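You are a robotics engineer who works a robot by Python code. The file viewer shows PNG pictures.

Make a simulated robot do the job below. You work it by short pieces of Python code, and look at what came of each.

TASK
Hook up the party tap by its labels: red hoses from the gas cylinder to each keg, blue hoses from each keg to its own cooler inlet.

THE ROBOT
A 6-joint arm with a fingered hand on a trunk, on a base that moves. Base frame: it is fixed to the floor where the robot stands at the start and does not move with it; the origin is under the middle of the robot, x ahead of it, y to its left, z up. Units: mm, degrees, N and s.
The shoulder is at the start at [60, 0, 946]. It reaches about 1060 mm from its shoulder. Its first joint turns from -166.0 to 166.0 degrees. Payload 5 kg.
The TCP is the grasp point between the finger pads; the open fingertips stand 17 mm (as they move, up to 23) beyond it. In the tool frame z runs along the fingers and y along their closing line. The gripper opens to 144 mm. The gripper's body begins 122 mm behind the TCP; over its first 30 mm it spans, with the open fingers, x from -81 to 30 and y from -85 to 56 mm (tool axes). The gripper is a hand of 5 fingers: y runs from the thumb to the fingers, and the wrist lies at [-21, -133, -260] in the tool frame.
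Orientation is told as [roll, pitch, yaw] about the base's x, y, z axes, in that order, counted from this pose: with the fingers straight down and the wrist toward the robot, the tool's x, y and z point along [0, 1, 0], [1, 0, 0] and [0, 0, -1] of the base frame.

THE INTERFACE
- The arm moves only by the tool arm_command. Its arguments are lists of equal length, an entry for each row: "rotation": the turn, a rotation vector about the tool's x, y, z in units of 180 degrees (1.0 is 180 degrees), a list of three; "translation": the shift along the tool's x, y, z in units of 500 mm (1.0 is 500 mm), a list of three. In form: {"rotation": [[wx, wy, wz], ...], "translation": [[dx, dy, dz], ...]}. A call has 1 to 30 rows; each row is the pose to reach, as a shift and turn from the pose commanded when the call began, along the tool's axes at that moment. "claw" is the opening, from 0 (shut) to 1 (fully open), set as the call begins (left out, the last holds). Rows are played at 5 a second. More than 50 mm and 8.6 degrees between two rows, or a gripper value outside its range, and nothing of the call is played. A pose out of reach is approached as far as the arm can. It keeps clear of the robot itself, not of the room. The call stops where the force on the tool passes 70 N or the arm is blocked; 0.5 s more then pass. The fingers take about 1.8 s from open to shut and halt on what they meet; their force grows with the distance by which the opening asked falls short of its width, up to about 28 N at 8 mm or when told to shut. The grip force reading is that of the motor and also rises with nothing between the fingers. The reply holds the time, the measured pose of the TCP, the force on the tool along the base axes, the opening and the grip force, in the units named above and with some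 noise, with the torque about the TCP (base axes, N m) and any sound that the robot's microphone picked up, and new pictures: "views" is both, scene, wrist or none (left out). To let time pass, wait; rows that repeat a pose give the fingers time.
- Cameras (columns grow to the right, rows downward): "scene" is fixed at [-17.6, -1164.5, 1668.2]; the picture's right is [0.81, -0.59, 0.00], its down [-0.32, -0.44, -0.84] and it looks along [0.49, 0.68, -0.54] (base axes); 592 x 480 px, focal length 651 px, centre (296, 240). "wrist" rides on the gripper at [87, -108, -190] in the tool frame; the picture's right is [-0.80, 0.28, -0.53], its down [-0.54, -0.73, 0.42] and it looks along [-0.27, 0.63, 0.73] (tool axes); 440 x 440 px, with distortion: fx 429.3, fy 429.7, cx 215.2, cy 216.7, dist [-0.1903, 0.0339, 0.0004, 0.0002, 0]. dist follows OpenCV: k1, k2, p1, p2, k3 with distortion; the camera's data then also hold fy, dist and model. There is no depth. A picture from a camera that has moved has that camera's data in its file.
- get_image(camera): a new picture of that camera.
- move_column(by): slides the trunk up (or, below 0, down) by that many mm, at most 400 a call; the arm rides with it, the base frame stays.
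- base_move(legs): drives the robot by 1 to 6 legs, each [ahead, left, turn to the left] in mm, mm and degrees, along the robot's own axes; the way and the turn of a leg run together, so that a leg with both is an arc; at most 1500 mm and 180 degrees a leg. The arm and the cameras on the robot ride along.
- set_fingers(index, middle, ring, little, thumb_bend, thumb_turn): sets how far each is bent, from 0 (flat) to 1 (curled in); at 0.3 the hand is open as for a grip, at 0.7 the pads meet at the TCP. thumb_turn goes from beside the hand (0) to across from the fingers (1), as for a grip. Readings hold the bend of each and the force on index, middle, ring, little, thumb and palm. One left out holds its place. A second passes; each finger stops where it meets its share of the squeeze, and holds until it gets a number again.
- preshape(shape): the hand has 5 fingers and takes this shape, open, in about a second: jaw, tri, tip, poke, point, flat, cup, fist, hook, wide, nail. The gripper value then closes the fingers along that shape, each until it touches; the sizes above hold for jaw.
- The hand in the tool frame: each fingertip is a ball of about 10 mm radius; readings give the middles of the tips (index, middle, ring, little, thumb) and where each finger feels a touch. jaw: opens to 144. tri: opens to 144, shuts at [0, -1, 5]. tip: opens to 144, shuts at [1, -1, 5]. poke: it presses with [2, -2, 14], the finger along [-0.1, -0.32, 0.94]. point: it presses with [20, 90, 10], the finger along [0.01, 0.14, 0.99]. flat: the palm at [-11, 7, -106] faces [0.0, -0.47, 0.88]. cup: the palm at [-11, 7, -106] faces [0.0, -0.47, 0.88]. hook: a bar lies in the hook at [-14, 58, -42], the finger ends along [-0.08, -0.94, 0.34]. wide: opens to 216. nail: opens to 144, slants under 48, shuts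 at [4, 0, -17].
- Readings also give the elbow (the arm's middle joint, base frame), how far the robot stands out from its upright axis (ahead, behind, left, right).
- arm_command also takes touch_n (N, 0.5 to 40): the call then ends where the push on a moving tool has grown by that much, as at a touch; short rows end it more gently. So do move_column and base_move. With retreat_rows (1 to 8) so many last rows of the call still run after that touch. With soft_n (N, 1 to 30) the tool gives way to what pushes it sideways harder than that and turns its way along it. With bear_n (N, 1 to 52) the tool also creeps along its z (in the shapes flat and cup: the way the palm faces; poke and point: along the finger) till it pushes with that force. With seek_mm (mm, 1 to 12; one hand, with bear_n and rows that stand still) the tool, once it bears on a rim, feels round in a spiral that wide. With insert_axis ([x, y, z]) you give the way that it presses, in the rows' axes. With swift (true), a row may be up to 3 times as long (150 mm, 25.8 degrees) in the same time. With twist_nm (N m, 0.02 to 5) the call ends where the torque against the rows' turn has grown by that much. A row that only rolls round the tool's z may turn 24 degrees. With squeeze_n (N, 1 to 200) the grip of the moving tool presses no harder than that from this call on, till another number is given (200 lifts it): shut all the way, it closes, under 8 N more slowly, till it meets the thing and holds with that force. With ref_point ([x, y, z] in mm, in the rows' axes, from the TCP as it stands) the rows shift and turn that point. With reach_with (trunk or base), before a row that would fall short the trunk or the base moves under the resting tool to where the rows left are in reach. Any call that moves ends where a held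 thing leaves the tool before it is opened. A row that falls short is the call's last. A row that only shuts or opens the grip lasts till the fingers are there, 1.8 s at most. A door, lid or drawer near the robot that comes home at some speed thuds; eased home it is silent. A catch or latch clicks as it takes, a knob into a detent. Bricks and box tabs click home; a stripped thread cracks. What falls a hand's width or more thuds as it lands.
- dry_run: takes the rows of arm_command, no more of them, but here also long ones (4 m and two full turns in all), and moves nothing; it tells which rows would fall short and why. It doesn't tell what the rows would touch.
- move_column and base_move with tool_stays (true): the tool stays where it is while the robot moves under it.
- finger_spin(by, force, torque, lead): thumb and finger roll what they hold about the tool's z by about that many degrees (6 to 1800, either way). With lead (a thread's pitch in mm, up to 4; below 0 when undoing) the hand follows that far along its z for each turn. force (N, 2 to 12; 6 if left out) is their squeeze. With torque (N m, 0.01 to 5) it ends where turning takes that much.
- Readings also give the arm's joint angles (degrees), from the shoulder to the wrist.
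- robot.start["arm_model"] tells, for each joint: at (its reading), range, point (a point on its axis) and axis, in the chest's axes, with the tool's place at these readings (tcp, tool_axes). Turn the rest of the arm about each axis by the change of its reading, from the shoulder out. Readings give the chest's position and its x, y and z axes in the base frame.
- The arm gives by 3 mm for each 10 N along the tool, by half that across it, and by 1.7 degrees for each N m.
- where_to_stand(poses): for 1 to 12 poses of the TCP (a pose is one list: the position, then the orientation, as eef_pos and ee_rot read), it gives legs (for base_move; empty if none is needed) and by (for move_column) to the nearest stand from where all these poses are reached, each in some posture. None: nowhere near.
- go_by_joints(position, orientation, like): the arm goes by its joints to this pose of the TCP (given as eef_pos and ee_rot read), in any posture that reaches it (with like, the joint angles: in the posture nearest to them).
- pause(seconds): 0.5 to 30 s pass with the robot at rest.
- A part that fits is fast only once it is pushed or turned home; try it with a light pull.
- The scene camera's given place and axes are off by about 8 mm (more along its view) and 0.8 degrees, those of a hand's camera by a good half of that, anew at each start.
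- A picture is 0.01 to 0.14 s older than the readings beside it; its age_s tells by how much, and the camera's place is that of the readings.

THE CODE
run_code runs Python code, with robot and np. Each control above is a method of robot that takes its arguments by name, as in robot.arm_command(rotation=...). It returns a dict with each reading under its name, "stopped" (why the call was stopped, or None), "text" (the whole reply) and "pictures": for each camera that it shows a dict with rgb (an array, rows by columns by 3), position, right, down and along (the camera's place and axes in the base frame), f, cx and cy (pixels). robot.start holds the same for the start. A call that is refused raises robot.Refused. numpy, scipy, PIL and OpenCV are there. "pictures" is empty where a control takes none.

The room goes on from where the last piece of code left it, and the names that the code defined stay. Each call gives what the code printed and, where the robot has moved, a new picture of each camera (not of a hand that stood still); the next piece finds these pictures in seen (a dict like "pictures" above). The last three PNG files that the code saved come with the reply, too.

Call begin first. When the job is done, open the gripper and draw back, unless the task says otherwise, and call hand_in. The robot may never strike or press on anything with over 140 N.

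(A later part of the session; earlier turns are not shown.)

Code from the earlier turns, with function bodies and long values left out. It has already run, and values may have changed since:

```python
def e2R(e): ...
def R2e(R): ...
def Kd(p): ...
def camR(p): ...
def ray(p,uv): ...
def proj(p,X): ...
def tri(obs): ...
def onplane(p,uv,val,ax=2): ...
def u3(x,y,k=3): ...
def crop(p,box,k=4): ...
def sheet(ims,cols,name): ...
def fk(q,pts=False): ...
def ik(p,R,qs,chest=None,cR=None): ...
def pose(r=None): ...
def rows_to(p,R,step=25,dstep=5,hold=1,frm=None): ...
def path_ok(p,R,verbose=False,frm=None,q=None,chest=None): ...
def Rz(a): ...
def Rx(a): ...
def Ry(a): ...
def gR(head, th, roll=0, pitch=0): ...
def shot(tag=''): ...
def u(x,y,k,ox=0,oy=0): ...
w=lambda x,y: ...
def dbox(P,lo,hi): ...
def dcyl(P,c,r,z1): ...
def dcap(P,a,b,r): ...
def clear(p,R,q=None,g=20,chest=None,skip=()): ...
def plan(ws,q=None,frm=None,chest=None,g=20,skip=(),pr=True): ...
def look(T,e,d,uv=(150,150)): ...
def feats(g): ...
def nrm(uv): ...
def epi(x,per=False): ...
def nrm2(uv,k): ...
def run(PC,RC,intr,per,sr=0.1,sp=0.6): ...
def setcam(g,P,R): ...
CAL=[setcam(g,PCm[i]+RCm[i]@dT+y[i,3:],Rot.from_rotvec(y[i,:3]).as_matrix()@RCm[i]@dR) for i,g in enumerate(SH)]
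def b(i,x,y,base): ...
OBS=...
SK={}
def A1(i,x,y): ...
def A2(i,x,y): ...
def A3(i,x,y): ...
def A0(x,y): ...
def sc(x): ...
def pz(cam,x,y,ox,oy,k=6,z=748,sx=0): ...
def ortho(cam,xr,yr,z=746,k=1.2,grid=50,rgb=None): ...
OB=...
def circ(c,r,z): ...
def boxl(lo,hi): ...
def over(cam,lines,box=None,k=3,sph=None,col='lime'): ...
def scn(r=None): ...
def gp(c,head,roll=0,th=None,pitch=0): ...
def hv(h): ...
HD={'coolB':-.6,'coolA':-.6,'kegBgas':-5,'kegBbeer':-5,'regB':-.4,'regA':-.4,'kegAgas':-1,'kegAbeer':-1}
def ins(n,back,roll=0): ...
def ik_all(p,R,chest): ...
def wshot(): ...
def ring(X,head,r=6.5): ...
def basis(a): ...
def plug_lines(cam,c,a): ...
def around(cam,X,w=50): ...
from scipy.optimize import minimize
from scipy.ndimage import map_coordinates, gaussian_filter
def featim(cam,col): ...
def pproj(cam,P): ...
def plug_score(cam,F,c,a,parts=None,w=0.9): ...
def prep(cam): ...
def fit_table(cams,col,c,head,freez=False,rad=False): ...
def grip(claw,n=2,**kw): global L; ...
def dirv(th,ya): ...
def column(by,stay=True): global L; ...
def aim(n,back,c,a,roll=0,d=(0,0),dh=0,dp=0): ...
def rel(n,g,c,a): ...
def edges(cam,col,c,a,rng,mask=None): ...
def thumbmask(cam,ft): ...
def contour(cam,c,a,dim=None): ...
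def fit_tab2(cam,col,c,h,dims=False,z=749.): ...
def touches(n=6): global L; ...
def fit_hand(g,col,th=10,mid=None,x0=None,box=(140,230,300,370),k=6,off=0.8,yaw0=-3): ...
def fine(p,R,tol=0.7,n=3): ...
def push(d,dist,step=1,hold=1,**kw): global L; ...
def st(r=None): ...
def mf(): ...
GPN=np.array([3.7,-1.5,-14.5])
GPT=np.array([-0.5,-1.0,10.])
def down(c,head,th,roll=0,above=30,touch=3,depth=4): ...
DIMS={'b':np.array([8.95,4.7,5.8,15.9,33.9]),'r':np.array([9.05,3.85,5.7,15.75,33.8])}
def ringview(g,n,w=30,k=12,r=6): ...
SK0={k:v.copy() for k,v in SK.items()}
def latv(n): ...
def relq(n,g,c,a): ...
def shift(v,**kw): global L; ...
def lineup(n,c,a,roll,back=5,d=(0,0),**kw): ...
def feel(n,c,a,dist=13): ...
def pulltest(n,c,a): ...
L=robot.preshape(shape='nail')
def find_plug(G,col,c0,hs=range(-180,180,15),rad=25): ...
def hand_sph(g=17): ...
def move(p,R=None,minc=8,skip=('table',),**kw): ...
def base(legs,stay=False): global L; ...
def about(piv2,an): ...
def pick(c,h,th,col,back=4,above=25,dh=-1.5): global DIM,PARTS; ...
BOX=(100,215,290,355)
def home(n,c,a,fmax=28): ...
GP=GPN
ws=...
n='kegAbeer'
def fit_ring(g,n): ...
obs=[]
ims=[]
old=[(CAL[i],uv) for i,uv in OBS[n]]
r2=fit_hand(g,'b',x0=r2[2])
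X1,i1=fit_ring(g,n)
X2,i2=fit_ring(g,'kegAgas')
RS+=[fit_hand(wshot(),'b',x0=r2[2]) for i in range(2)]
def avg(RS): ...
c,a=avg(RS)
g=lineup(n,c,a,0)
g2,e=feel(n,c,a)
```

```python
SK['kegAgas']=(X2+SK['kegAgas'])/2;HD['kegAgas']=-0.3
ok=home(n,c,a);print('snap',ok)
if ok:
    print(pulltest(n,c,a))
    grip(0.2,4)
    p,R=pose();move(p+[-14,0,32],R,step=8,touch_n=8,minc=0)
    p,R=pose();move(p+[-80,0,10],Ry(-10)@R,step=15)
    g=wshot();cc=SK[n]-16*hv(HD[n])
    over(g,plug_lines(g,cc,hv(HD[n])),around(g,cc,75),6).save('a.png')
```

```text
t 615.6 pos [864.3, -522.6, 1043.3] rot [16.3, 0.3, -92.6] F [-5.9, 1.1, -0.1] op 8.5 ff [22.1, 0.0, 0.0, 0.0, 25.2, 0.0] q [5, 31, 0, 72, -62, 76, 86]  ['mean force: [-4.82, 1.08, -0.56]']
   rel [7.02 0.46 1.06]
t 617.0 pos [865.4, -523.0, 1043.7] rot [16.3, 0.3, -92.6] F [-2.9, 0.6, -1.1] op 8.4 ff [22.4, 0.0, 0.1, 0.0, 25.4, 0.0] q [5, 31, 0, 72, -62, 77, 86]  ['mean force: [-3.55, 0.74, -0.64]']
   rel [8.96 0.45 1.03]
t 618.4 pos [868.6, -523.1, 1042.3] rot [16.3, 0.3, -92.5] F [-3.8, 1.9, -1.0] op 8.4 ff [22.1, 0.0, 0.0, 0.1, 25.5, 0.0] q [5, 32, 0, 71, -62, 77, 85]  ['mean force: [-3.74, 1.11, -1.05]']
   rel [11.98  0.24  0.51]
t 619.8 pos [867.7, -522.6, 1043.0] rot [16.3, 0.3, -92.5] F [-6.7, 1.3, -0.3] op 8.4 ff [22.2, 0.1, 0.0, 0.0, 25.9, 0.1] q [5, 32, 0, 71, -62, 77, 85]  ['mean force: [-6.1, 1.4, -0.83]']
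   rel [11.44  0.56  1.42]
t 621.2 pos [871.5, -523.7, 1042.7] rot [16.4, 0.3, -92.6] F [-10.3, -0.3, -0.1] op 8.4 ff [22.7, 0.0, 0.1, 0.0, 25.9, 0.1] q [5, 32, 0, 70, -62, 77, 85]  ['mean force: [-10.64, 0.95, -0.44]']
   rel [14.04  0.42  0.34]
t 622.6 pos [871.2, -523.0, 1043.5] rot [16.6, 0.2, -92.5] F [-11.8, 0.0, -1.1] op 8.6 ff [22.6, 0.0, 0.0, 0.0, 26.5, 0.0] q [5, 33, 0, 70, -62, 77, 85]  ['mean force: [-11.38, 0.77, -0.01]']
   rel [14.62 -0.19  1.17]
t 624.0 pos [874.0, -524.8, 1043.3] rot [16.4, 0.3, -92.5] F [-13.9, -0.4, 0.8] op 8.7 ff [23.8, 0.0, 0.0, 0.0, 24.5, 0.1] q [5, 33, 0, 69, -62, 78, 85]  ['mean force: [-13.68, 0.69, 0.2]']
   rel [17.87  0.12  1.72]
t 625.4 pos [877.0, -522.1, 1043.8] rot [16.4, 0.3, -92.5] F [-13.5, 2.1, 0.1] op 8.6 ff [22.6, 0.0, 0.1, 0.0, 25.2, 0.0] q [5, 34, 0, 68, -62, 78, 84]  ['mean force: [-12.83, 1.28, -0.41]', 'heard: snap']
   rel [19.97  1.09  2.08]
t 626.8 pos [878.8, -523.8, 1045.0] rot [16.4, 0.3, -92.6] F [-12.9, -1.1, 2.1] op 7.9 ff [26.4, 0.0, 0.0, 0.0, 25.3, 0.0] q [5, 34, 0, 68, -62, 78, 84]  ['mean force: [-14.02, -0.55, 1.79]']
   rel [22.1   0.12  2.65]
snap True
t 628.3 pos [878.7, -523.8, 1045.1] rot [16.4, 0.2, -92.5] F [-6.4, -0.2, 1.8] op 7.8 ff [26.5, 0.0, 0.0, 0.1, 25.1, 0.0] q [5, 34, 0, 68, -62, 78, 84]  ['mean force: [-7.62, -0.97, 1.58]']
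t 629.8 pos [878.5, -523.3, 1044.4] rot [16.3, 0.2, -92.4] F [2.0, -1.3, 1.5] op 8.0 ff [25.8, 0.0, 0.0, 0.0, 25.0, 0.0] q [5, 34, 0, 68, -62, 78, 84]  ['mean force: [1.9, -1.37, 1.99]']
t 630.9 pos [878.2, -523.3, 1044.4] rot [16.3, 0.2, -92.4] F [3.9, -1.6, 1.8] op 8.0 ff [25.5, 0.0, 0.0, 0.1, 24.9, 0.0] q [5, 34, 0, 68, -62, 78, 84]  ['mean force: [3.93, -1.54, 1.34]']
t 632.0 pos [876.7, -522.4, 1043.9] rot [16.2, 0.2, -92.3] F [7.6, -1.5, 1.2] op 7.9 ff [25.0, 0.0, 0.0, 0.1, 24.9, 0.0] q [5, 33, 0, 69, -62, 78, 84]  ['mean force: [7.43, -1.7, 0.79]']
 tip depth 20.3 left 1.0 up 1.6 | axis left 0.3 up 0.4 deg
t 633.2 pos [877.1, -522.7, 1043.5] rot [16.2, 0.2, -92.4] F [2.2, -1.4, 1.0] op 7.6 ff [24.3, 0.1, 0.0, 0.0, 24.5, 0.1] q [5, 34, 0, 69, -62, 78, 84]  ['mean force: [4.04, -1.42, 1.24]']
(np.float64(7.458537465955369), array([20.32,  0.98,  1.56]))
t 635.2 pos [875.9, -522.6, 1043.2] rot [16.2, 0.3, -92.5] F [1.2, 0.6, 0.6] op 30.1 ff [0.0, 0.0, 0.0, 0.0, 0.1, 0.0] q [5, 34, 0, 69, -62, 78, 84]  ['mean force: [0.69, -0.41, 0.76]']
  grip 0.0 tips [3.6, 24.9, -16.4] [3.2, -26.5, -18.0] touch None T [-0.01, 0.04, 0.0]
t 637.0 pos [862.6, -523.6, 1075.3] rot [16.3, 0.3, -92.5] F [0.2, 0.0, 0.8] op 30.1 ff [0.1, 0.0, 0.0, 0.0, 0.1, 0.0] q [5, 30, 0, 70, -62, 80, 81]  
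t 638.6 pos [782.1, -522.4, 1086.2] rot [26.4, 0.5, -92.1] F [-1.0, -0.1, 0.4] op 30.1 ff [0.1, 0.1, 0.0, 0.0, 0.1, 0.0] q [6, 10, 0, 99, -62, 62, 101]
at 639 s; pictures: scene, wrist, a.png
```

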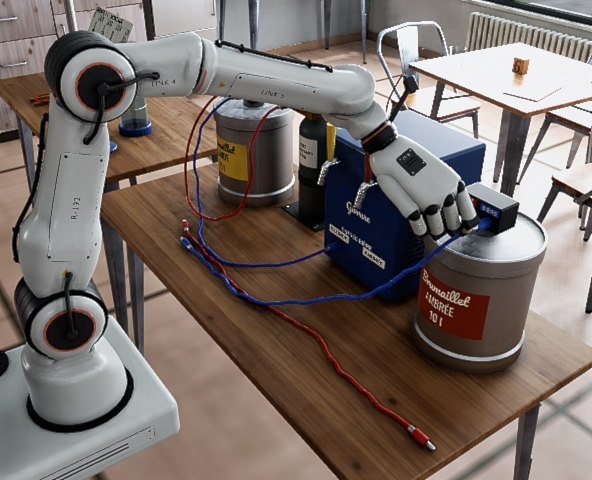

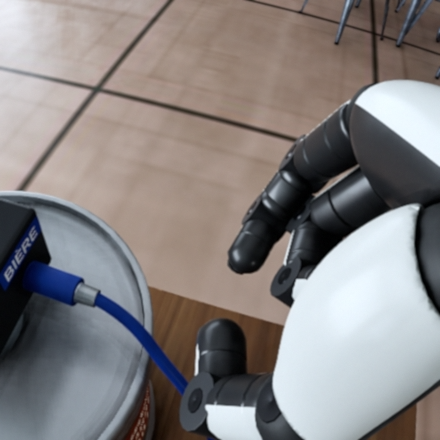

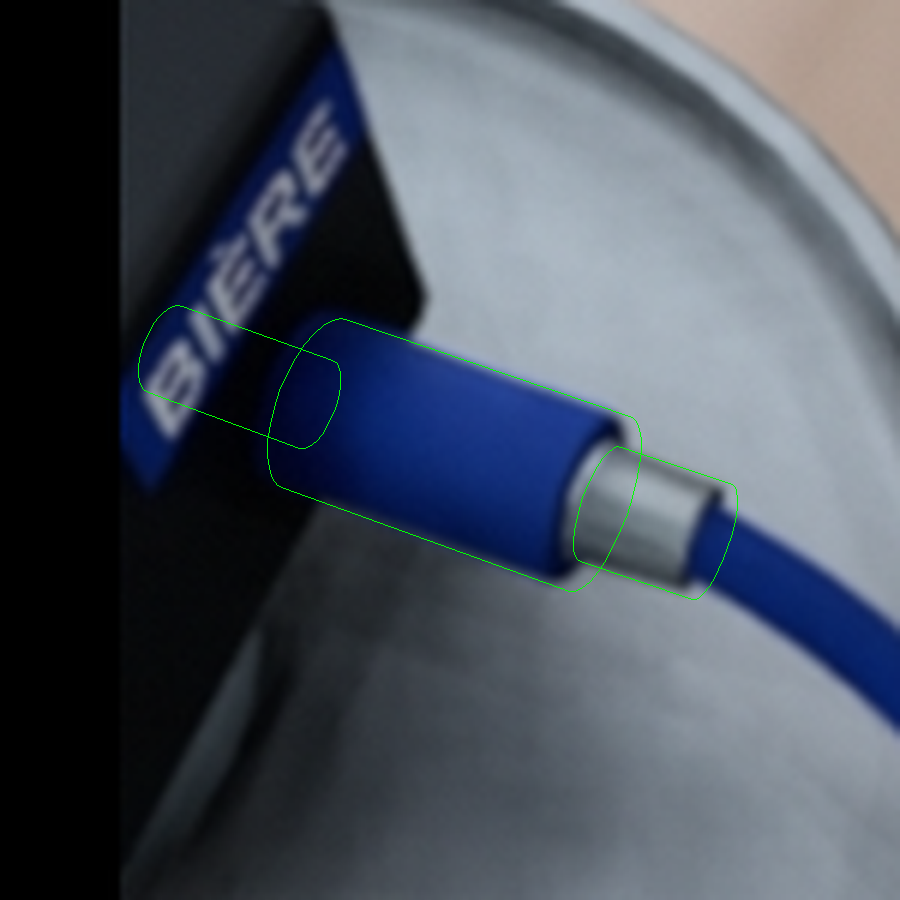

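```python
print(OB); print(SK); print(HD); print(GPN,GPT,GP); print(BOX); print(DIMS)
st()
```

```text
{'table': <function <lambda> at 0x7f6c261187c0>, 'cooler': <function <lambda> at 0x7f6c2611ac00>, 'tapB': <function <lambda> at 0x7f6c2611afc0>, 'tapA': <function <lambda> at 0x7f6c2611b1a0>, 'kegB': <function <lambda> at 0x7f6c2611bba0>, 'cplB': <function <lambda> at 0x7f6c2611ade0>, 'kegA': <function <lambda> at 0x7f6c2611af20>, 'cplA': <function <lambda> at 0x7f6c2611b420>, 'cyl': <function <lambda> at 0x7f6c2611b380>, 'reg': <function <lambda> at 0x7f6c2611ad40>, 'plugBb': <function <lambda> at 0x7f6c25af3e20>, 'plugBg': <function <lambda> at 0x7f6c25ab1da0>, 'hangB': <function <lambda> at 0x7f6c2613d9e0>, 'plugRB': <function <lambda> at 0x7f6c2613cf40>, 'plugCB': <function <lambda> at 0x7f6c2613fa60>}
{'coolB': array([ 866.45, -124.52,  808.42]), 'coolA': array([ 865.16, -255.77,  808.78]), 'kegBgas': array([ 896.97,  387.39, 1054.59]), 'kegBbeer': array([ 892.19,  332.3 , 1055.78]), 'regB': array([ 924.81,  160.58, 1075.45]), 'regA': array([ 924.38,   96.3 , 1075.34]), 'kegAgas': array([ 895.51, -467.23, 1054.97]), 'kegAbeer': array([ 895.3, -521. , 1055.6])}
{'coolB': -0.6, 'coolA': -0.6, 'kegBgas': -5, 'kegBbeer': -5, 'regB': -0.4, 'regA': -0.4, 'kegAgas': -0.3, 'kegAbeer': -1}
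[  3.7  -1.5 -14.5] [-0.5 -1.  10. ] [  3.7  -1.5 -14.5]
(100, 215, 290, 355)
{'b': array([ 8.95,  4.7 ,  5.8 , 15.9 , 33.9 ]), 'r': array([ 9.05,  3.85,  5.7 , 15.75, 33.8 ])}
t 638.6 pos [782.1, -522.4, 1086.2] rot [26.4, 0.5, -92.1] F [-1.0, -0.1, 0.4] op 30.1 ff [0.1, 0.1, 0.0, 0.0, 0.1, 0.0] q [6, 10, 0, 99, -62, 62, 101]
at 639 s; pictures: none, as the robot has not moved
```

```python
p,R=pose()
move(p+[-70,0,10],step=15,touch_n=8)
OB['plugAb']=lambda P:np.minimum(dcap(P,SK['kegAbeer'],SK['kegAbeer']-[32,0,0],9),dcap(P,SK['kegAbeer']-[32,0,0],(800,-515,1040),6))
S=scn();ortho(S,(400,1050),(-820,620),k=1.0).save('o.png')
crop(S,(100,100,592,480),2).save('s.png')
```

```text
t 641.8 pos [711.6, -522.7, 1095.4] rot [26.0, 0.6, -92.2] F [-0.1, 0.6, 0.0] op 30.1 ff [0.1, 0.0, 0.1, 0.1, 0.1, 0.1] q [7, -1, 0, 110, -62, 61, 100]
at 642 s; pictures: scene, wrist, o.png, s.png
```

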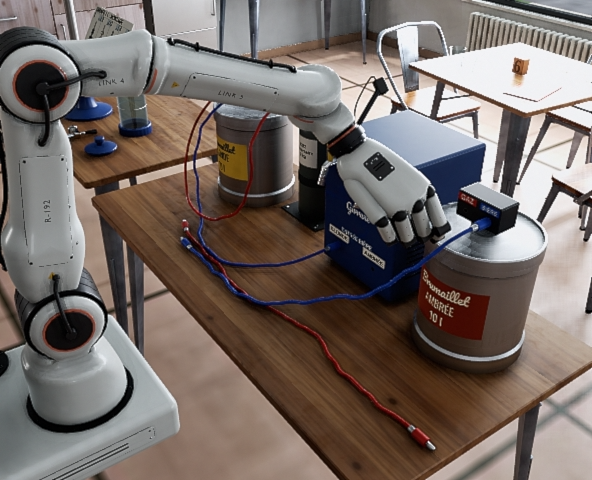

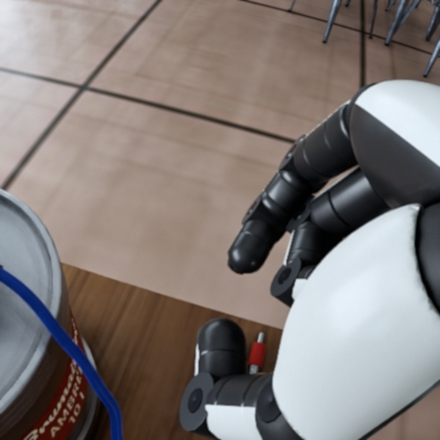

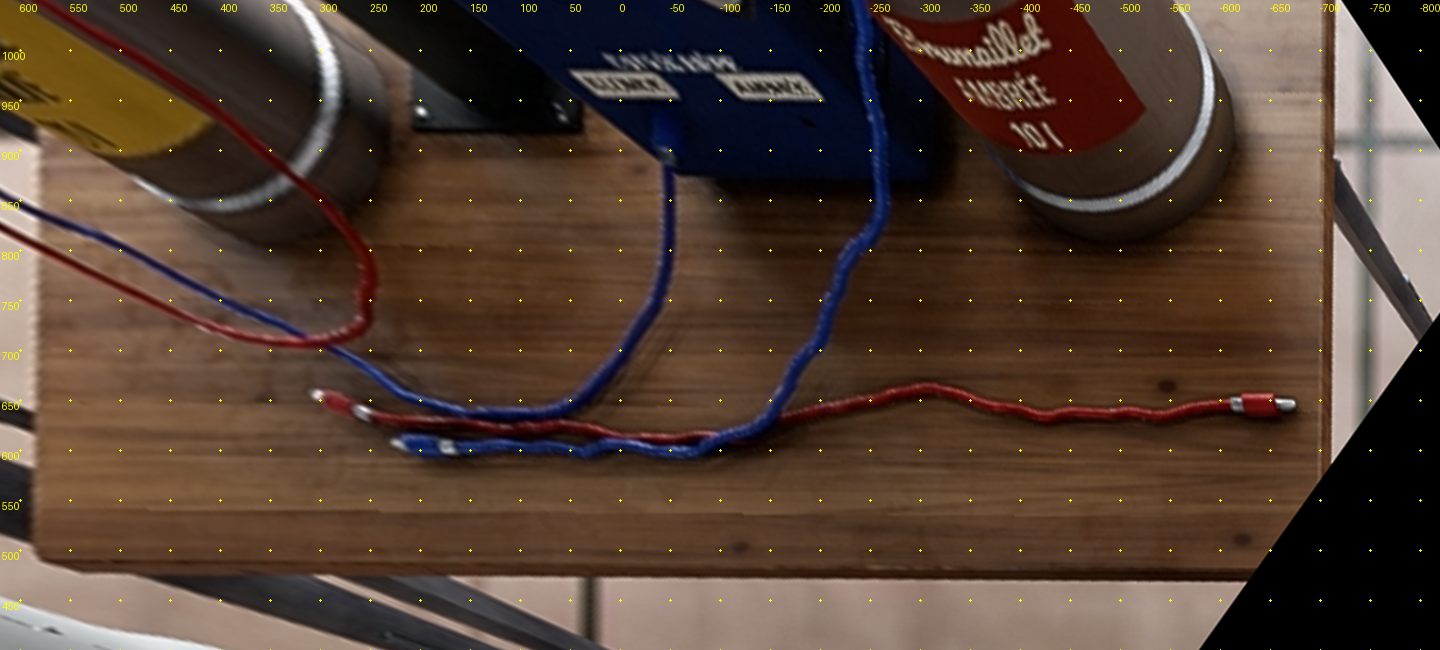

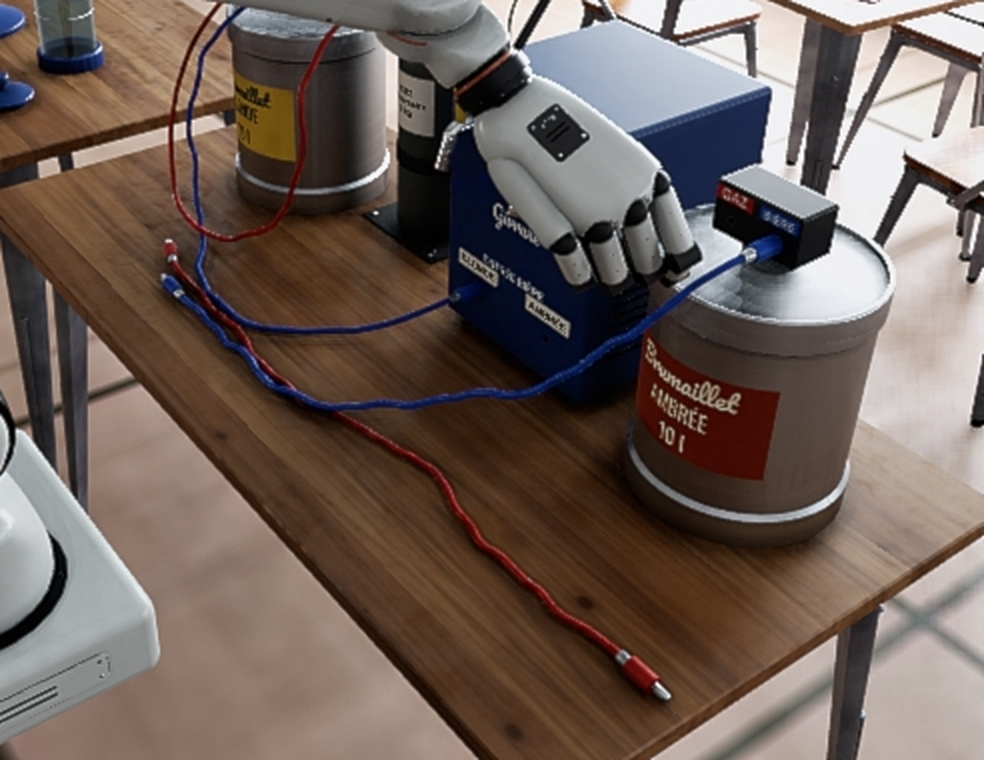

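```python
GP=GPN
p,R=pose()
ws=[(np.array([620,-480,1090.]),R),gp([590,-450,1075],45,0,15),gp([580,-450,1060],90,0,10)]
plan(ws,g=26,skip=('table',))
plan([gp([640,-440,749],90,0,10),gp([515,-440,755],90,0,10)],q=None,frm=gp([580,-450,840],90,0,10),chest=np.array(L['chest position'])-[0,0,220],g=26,skip=('table',))
print(L['chest position'])
```

```text
[ 620. -480. 1090.] [ 26.   1. -92.] err 0.0 jump 6 m5 61 [  2. -16.   0. 126. -64.  65. 104.] (np.float64(126.3), 'plugAb', 0)
[ 591.19 -450.93 1060.04] [ 15.   0. -45.] err 0.0 jump 15 m5 37 [ 17. -24.   0. 133. -20.  37.  30.] (np.float64(167.3), 'plugAb', 1)
[ 581.5  -451.13 1045.08] [10.  0. -0.] err 0.0 jump 16 m5 36 [ 32. -14.   0. 126.  24.  53. -65.] (np.float64(164.4), 'plugAb', 1)
[ 641.5  -441.13  734.08] [10.  0. -0.] err 0.0 jump 166 m5 37 [ 26.   0.   0. 126.  39.  37. -69.] (np.float64(100.1), 'kegA', 17)
[ 516.5  -441.13  740.08] [10.  0. -0.] err 0.0 jump 5 m5 38 [ 37. -18.   0. 142.  36.  46. -80.] (np.float64(131.1), 'kegA', 17)
[93.5, -332.3, 1064.5]
at 642 s; pictures: none, as the robot has not moved
```

```python
for w in ws: move(*w,quiet=True,touch_n=10)
st()
column(-220,False)
move(*gp([615,-440,815],90,0,10),step=15,touch_n=8)
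g=wshot();S=scn()
ortho(g,(500,760),(-600,-280),z=744,k=2).save('o.png')
```

```text
t 651.3 pos [580.6, -450.2, 1045.9] rot [10.2, -0.3, 0.1] F [-0.7, 0.3, -0.6] op 30.0 ff [0.1, 0.1, 0.0, 0.0, 0.0, 0.0] q [32, -14, 0, 126, 24, 53, -65]  
t 654.6 pos [579.4, -450.0, 825.8] rot [10.4, -0.2, -0.1] F [-0.2, 0.2, -0.3] op 30.0 ff [0.1, 0.0, 0.0, 0.0, 0.1, 0.0] q [32, -14, 0, 126, 24, 53, -65]  
  chest [93.0, -332.9, 844.9]
t 656.8 pos [617.1, -443.2, 801.2] rot [9.8, 0.4, 0.1] F [-0.5, -0.8, -0.1] op 30.0 ff [0.0, 0.0, 0.0, 0.1, 0.0, 0.0] q [28, -8, 0, 124, 26, 47, -62]
at 657 s; pictures: scene, wrist, o.png
```

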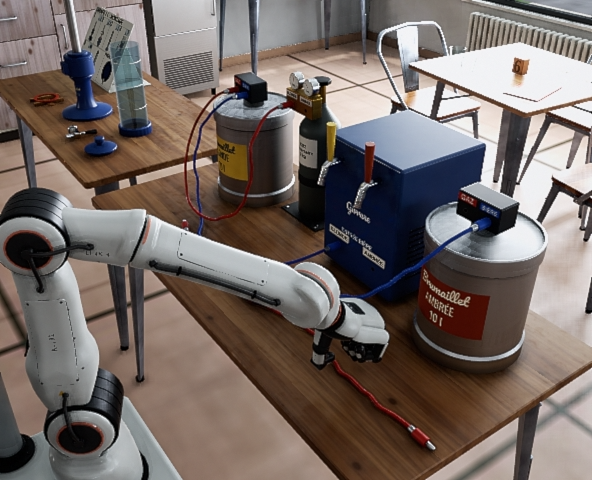

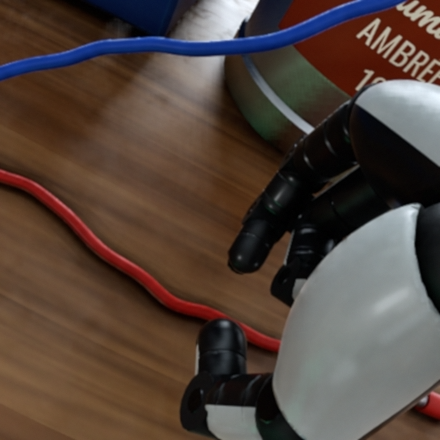

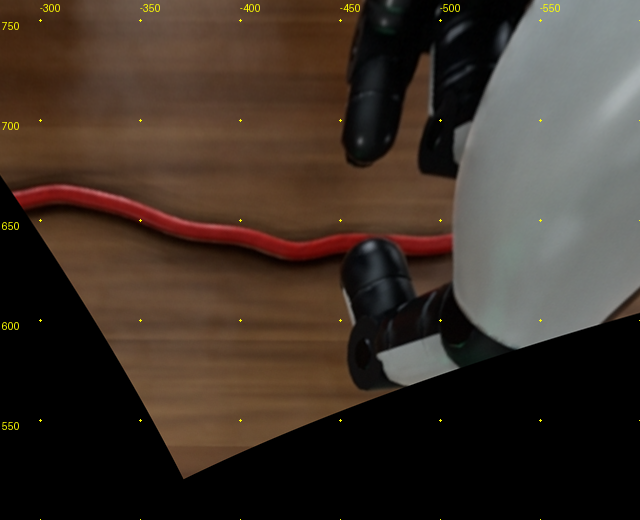

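```python
down([636,-420,749],86,10,above=28,depth=5)
grip(0,6,squeeze_n=5)
p,R=pose()
move(p+[0,0,8],step=4,quiet=True)
move(*gp([515,-415,757],90,0,10),step=8,touch_n=8)
print(L['finger forces'],L.get('touch'))
S=scn();ortho(S,(400,1050),(-820,620),k=1.0).save('o.png')
```

```text
t 661.6 pos [639.2, -421.0, 734.4] rot [10.2, -0.3, -3.9] F [0.3, 0.0, -0.2] op 29.3 ff [0.0, 0.1, 0.0, 0.1, 0.1, 0.0] q [23, -2, 0, 129, 38, 31, -61] STOP: stopped in row 8: the force on the tool changed by as much as was aske 
 tips z [751.3, 752.5] touch None []
t 663.5 pos [638.2, -422.2, 734.3] rot [10.2, -0.3, -3.9] F [-0.9, -0.6, 2.2] op 0.0 ff [0.3, 0.1, 0.1, 0.0, 1.8, 0.0] q [23, -2, 0, 129, 38, 32, -61]  ['mean force: [-0.11, 0.09, 1.67]']
  grip 5.2 tips [5.5, 9.2, -14.6] [3.0, -14.4, -16.6] touch [[1.4, 5.5, -4.8], None, None, None, [-3.4, -4.7, -6.0]] T [0.03, 0.01, -0.01]
t 670.4 pos [516.2, -416.2, 744.7] rot [9.9, 0.2, 0.0] F [1.0, -1.0, -0.7] op 0.0 ff [0.0, 0.0, 0.0, 0.0, 0.0, 0.0] q [33, -21, 0, 144, 35, 44, -73]  
[0.0, 0.0, 0.0, 0.0, 0.0, 0.0] None
at 670 s; pictures: scene, wrist, o.png
```

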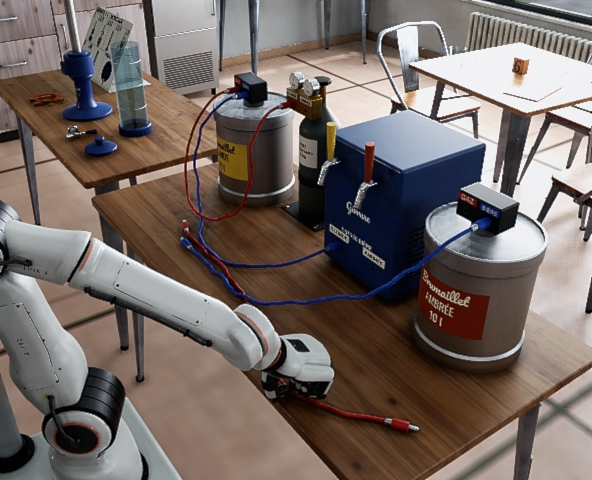

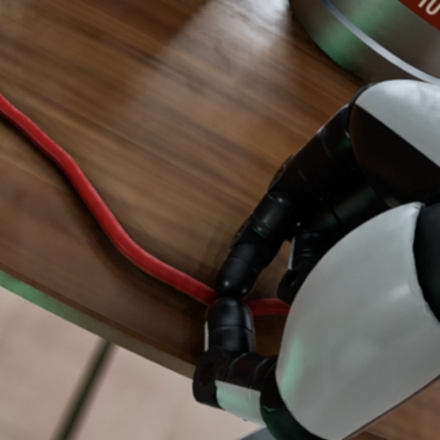

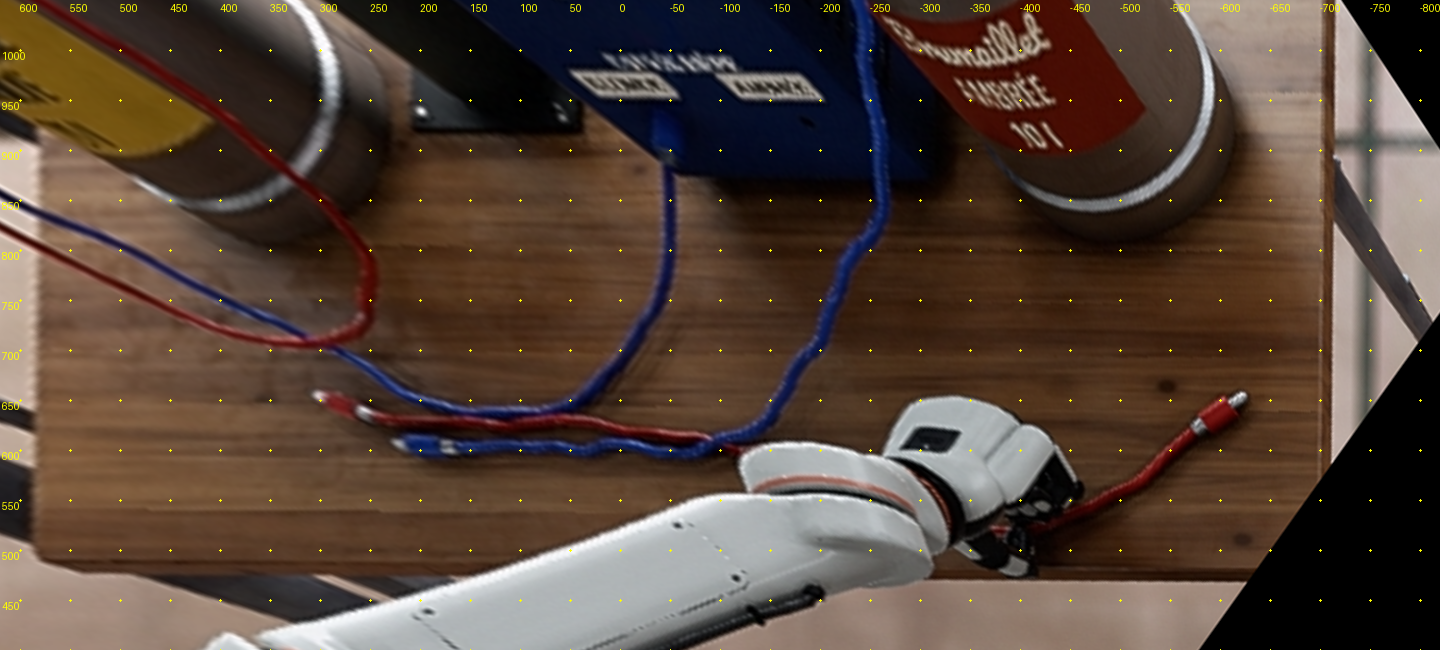

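```python
p,R=pose()
grip(0.12,3)
move(p+[0,0,75],step=12,quiet=True)
base([[0,300,0]])
L=robot.preshape(shape='poke');print(L['fingertips'])
move(*gp([590,90,840],90,0,10),quiet=True);st()
g=wshot();S=scn()
ortho(g,(500,760),(-60,340),z=745,k=2.5).save('o.png')
ortho(S,(400,1050),(-820,620),k=1.0).save('o2.png')
```

```text
t 671.8 pos [516.2, -416.1, 744.7] rot [9.9, 0.2, 0.0] F [0.7, 0.6, 0.0] op 17.6 ff [0.0, 0.0, 0.0, 0.0, 0.0, 0.0] q [33, -21, 0, 144, 34, 44, -73]  ['mean force: [0.05, 0.13, 0.07]']
  grip 0.0 tips [4.8, 18.6, -16.4] [2.9, -20.4, -18.6] touch None T [-0.01, 0.0, 0.01]
t 675.5 pos [515.7, -116.7, 774.9] rot [9.8, 0.2, 0.0] F [-0.7, -0.1, 0.2] op 17.5 ff [0.1, 0.1, 0.1, 0.0, 0.0, 0.1] q [33, -24, 0, 142, 29, 48, -69]  
  base [93.2, -32.9, -0.1]
[[1.2, 7.0, 6.0], [-12.9, -4.7, -60.5], [-35.2, -10.0, -74.1], [-54.3, -12.8, -79.4], [13.8, -0.2, -53.8]]
t 678.2 pos [531.2, -76.8, 785.5] rot [9.7, 0.3, 0.1] F [1.6, 0.0, 0.2] op 0.0 ff [0.0, 0.0, 0.1, 0.0, 0.0, 0.0] q [24, -26, 0, 141, 25, 44, -56]  ["out of reach, approached as far as the arm can: row 2 (row 2: the arm would meet the robot's body; short by 5.0 mm and 0.0 degrees)"]
at 678 s; pictures: scene, wrist, o.png, o2.png
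```

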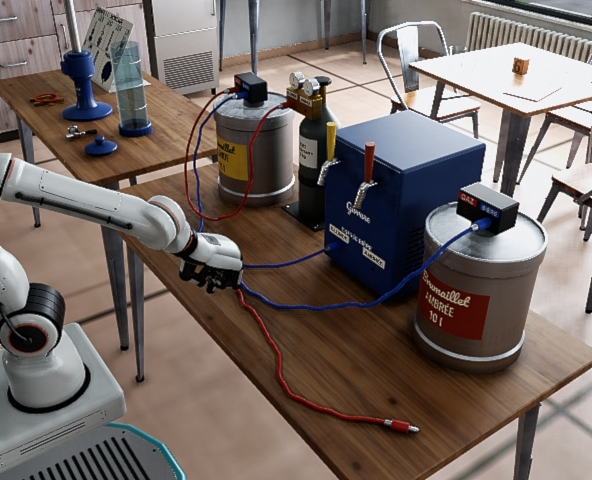

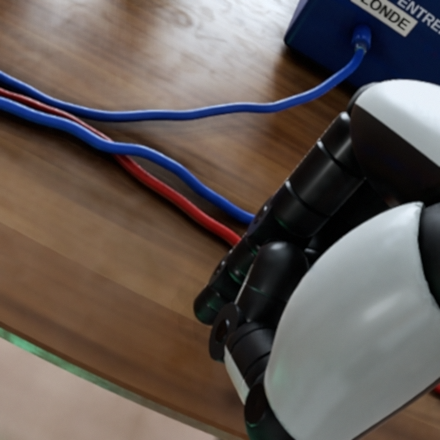

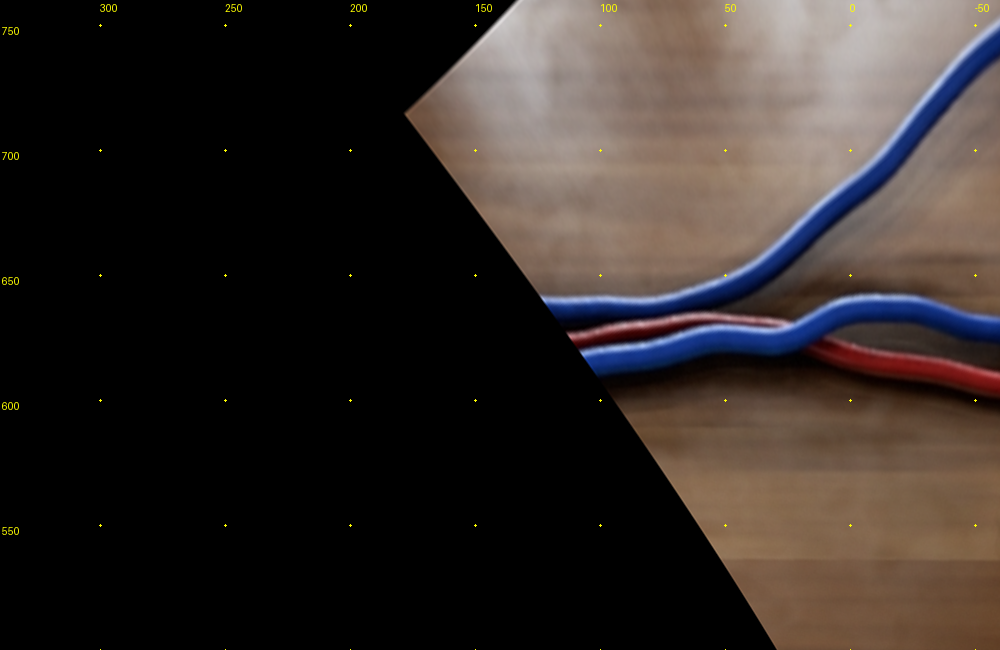

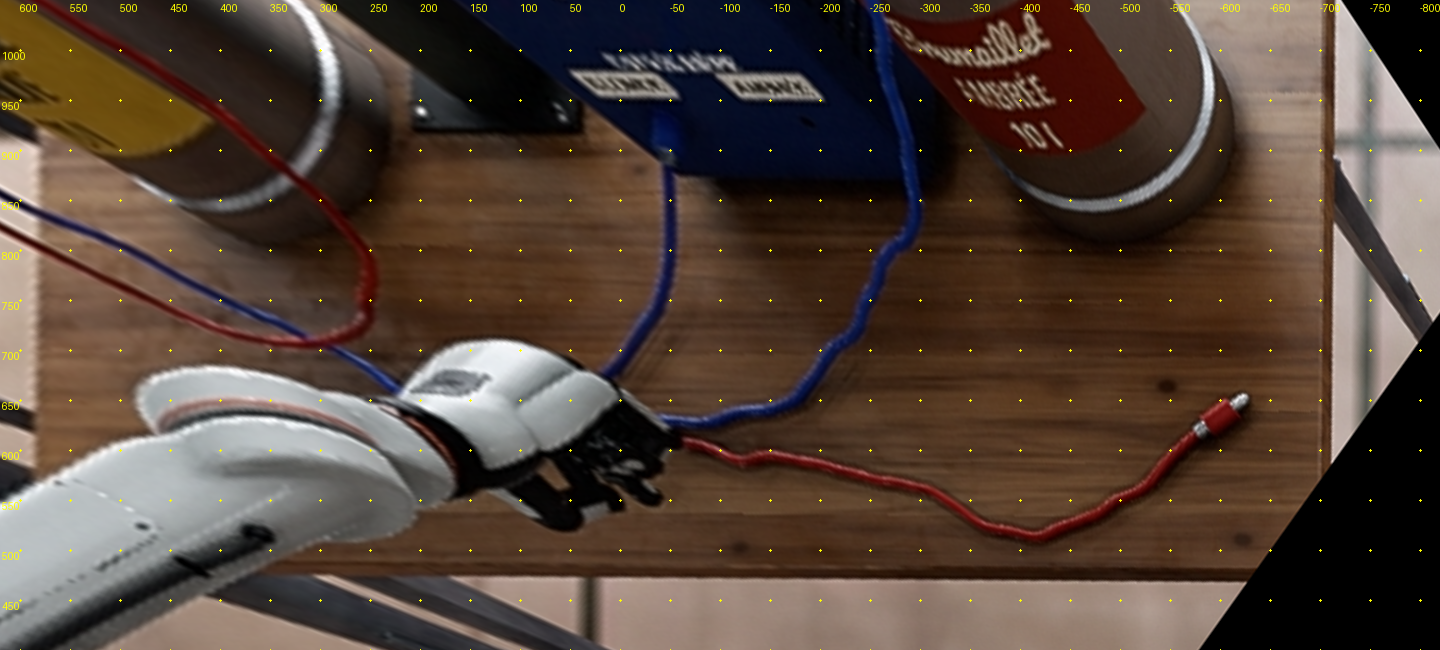

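```python
column(60,False)
base([[-60,0,0]],stay=True)
move(*gp([590,120,850],90,0,10),quiet=True);st()
g=wshot();S=scn()
ortho(g,(500,760),(-60,340),z=745,k=2.5).save('o.png')
```

```text
t 679.5 pos [532.2, -76.6, 844.2] rot [9.9, 0.3, 0.0] F [0.6, -0.2, 0.0] op 0.0 ff [0.0, 0.0, 0.0, 0.1, 0.1, 0.0] q [24, -25, 0, 141, 25, 44, -56]  
  chest [93.0, -33.8, 904.8]
t 681.4 pos [534.0, -78.6, 845.8] rot [9.9, 0.2, 0.0] F [0.5, 0.2, 0.1] op 0.0 ff [0.0, 0.0, 0.0, 0.0, 0.1, 0.0] q [20, -15, 0, 133, 26, 40, -52]  
  base [32.8, -35.3, -0.1]
t 684.4 pos [592.0, 120.4, 835.1] rot [9.9, 0.2, 0.0] F [1.1, -1.4, -0.7] op 0.0 ff [0.0, 0.0, 0.0, 0.0, 0.0, 0.1] q [-14, -6, 0, 127, -7, 25, 11]
at 684 s; pictures: scene, wrist, o.png
```

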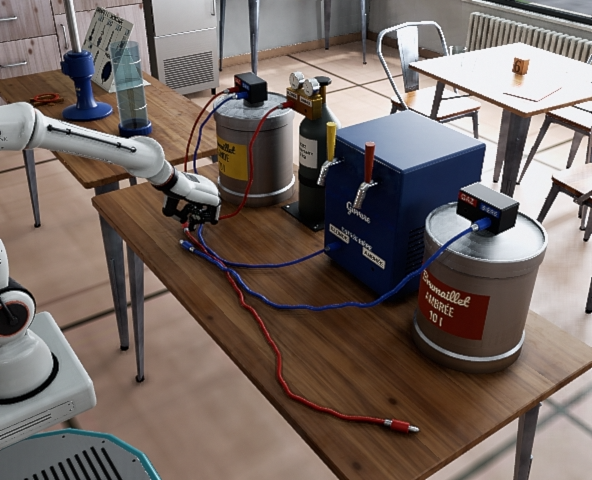

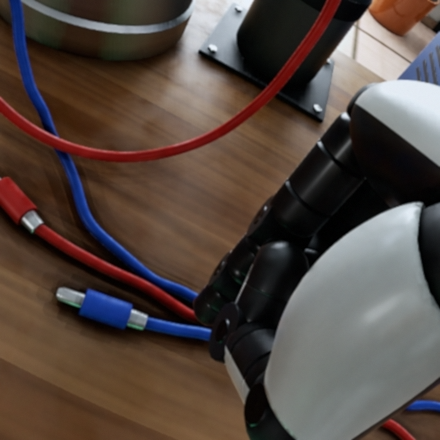

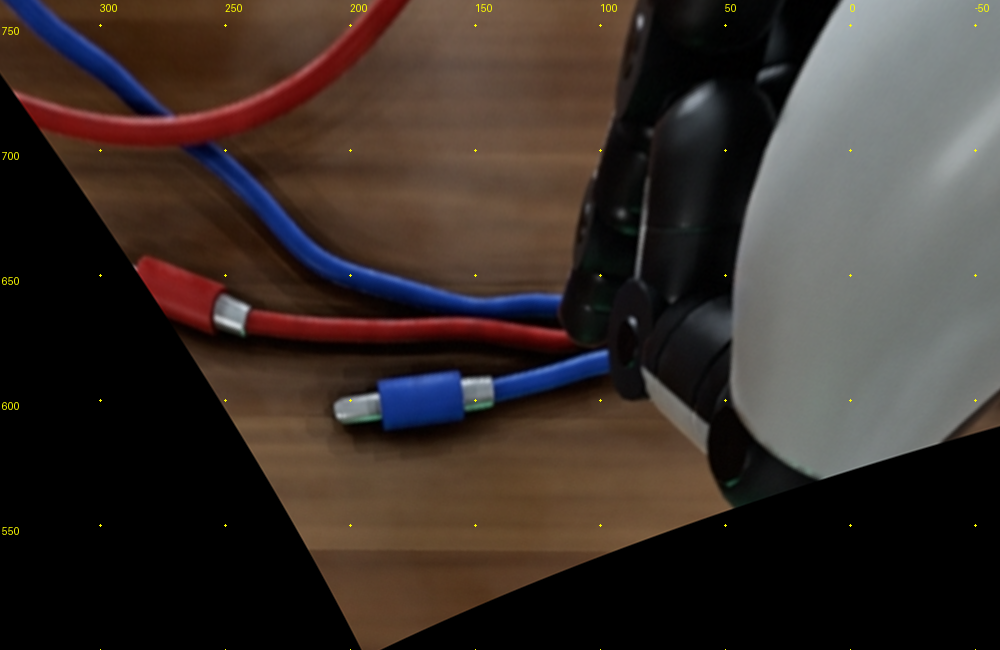

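```python
GPK=np.array(L['fingertips'][0]);GP=GPK
move(*gp([617,168,785],90,0,10),quiet=True)
move(*gp([617,168,765],90,0,10),step=6,touch_n=4,quiet=True)
move(*gp([616.5,168,752.5],90,0,10),step=1.5,touch_n=2.5)
p,R=pose();print(p+R@GPK,L.get('touch'))
g=wshot();crop(g,(60,200,300,400),3).save('w.png')
```

```text
t 689.2 pos [617.3, 163.5, 755.2] rot [10.0, -0.4, 0.0] F [-0.7, -0.4, 0.3] op 0.0 ff [0.2, 0.0, 0.1, 0.0, 0.0, 0.0] q [-19, 6, 0, 126, -24, 12, 38]  
[617.42 167.71 752.08] None
at 689 s; pictures: scene, wrist, w.png
```

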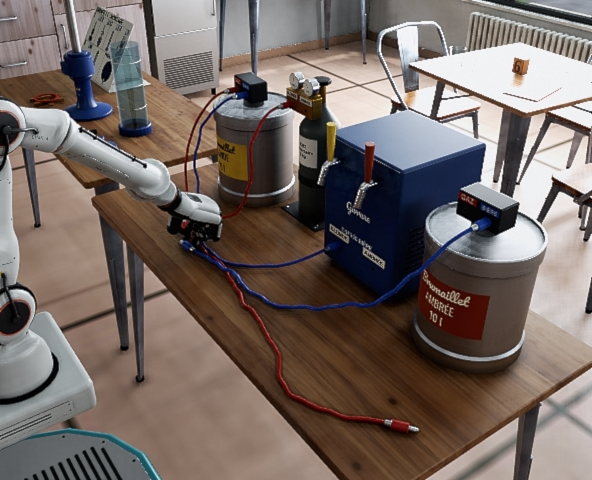

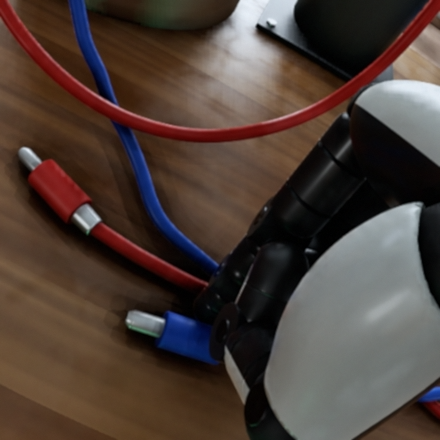

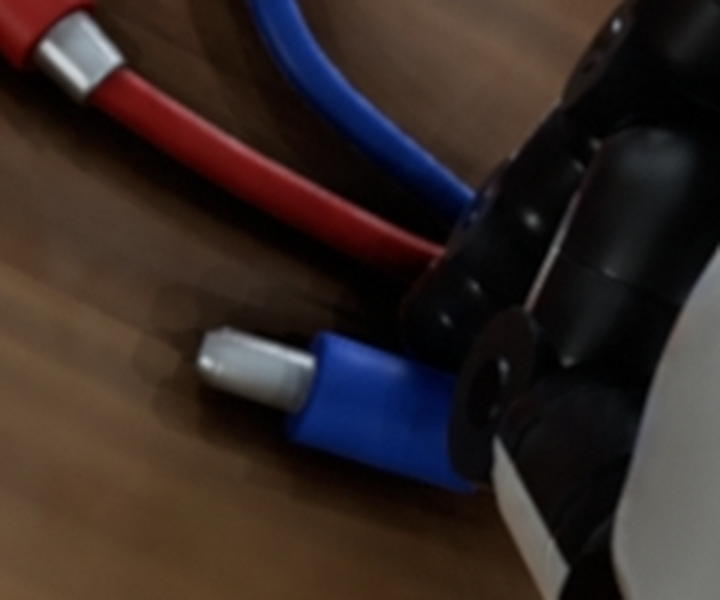

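```python
move(*gp([600,160,752.5],90,0,10),step=5,touch_n=5,quiet=True)
move(*gp([562,128,752.5],90,0,10),step=5,touch_n=5)
move(*gp([566,126,800],90,0,10),step=8,quiet=True)
move(*gp([560,100,830],90,0,10),quiet=True);st()
g=wshot();ortho(g,(470,730),(-60,340),z=747,k=2.5).save('o.png')
```

```text
t 693.1 pos [560.7, 125.9, 754.3] rot [9.9, 0.2, -0.1] F [0.1, 0.6, -0.2] op 0.0 ff [0.1, 0.0, 0.0, 0.0, 0.1, 0.0] q [-16, -3, 0, 136, -14, 10, 27]  
t 695.9 pos [561.2, 97.8, 832.9] rot [9.9, -0.5, 0.1] F [0.3, -0.5, 0.0] op 0.0 ff [0.1, 0.1, 0.0, 0.0, 0.0, 0.1] q [-11, -12, 0, 133, -3, 24, 6]
at 696 s; pictures: scene, wrist, o.png
```

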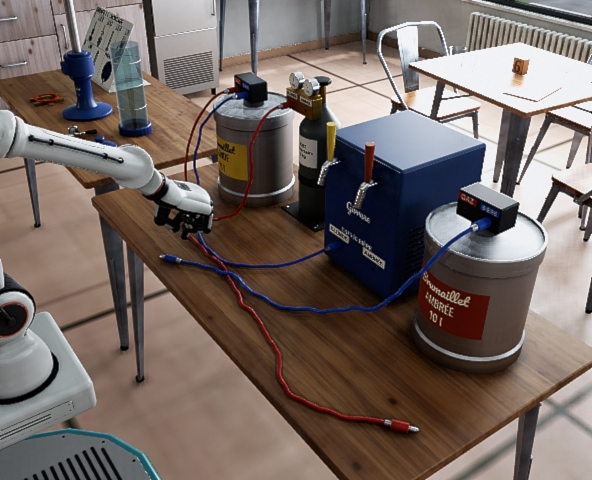

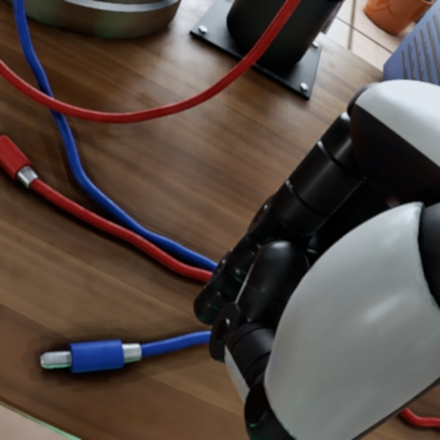

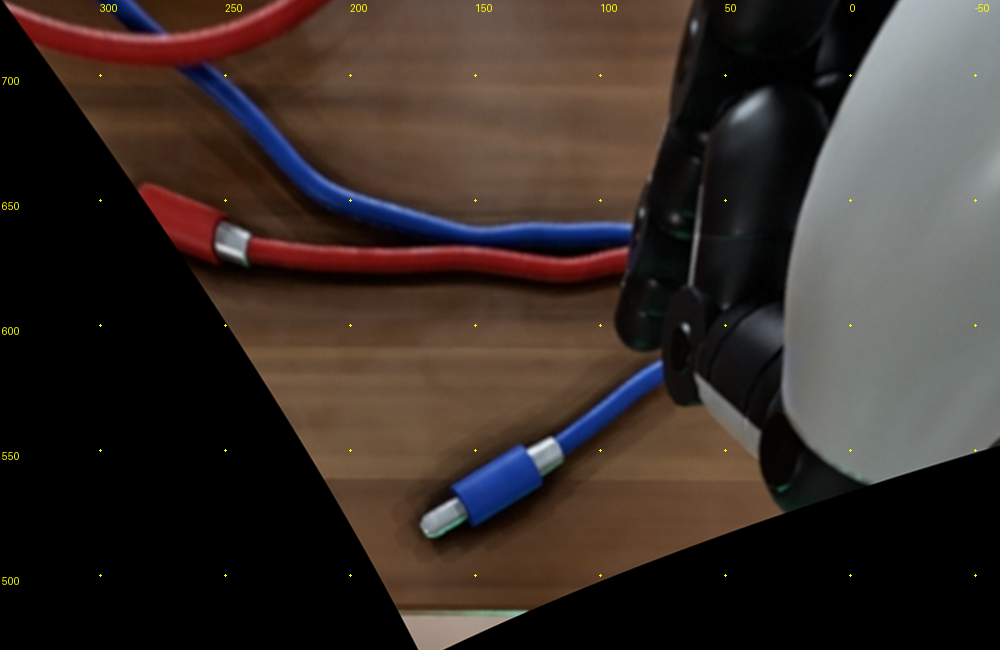

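```python
L=robot.preshape(shape='nail');GP=GPN;grip(0.2,5)
DIM=DIMS['b'];PARTS=[(16,34,DIM[1]),(-16,16,9),(-28,-16,5.9)]
g=wshot();c,h=find_plug(g,'b',(536,141),range(105,136,10),10)
over(g,plug_lines(g,c,hv(h)),(20,290,220,420),4).save('w.png')
cc=c-23*hv(h)
plan([gp(cc+[0,0,60],h,0,28),gp(cc,h,0,28),gp(cc+[0,0,60],h,0,28),gp([560,20,830],80,0,28),gp([590,-120,840],40,-10,28),gp([650,-230,830],10,-25,22),gp([740,-256,815],0,-30,20)],g=25,skip=('table',))
print(L['chest position'])
```

```text
t 699.3 pos [561.3, 97.8, 832.9] rot [9.9, -0.5, 0.1] F [-0.3, 0.6, 0.0] op 30.8 ff [0.1, 0.0, 0.1, 0.1, 0.0, 0.0] q [-11, -12, 0, 133, -3, 24, 6]  ['mean force: [-0.13, -0.02, 0.08]']
  grip 0.8 tips [3.2, 23.9, -16.1] [2.6, -26.9, -18.4] touch None T [0.04, 0.01, -0.01]
plug [ 78.  535.2 141.7 121.5]
[546.63 125.88 794.46] [28.  0. 31.] err 0.0 jump 26 m5 25 [  4.   6.   0. 125.  47.  56. -84.] (np.float64(100.6), 'hangB', 3)
[546.63 125.88 734.46] [28.  0. 31.] err 0.0 jump 5 m5 52 [  4.  13.   0. 127.  55.  52. -94.] (np.float64(97.6), 'hangB', 3)
[546.63 125.88 794.46] [28.  0. 31.] err 0.0 jump 5 m5 54 [  4.   6.   0. 125.  47.  56. -84.] (np.float64(97.6), 'hangB', 3)
[562.09  23.23 815.46] [ 28.   0. -10.] err 0.0 jump 7 m5 29 [ 11. -11.   0. 139.  58.  29. -53.] (np.float64(108.5), 'hangB', 2)
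[ 595.28 -120.79  825.94] [ 28. -10. -50.] err 0.0 jump 39 m5 3 [ 10. -14.   0. 145.  70. -13. -21.] (np.float64(150.8), 'plugCB', 1)
[ 653.3  -237.16  817.19] [ 22. -25. -80.] err 0.0 jump 9 m5 21 [  1.  10.   0. 128. 102. -60. -10.] (np.float64(130.5), 'plugCB', 5)
[ 741.48 -264.74  802.85] [ 20. -30. -90.] err 0.0 jump 9 m5 65 [ -0.  30.   0. 103. 116. -76. -11.] (np.float64(71.1), 'plugCB', 6)
[35.3, -32.9, 906.2]
at 699 s; pictures: scene, wrist, w.png
```

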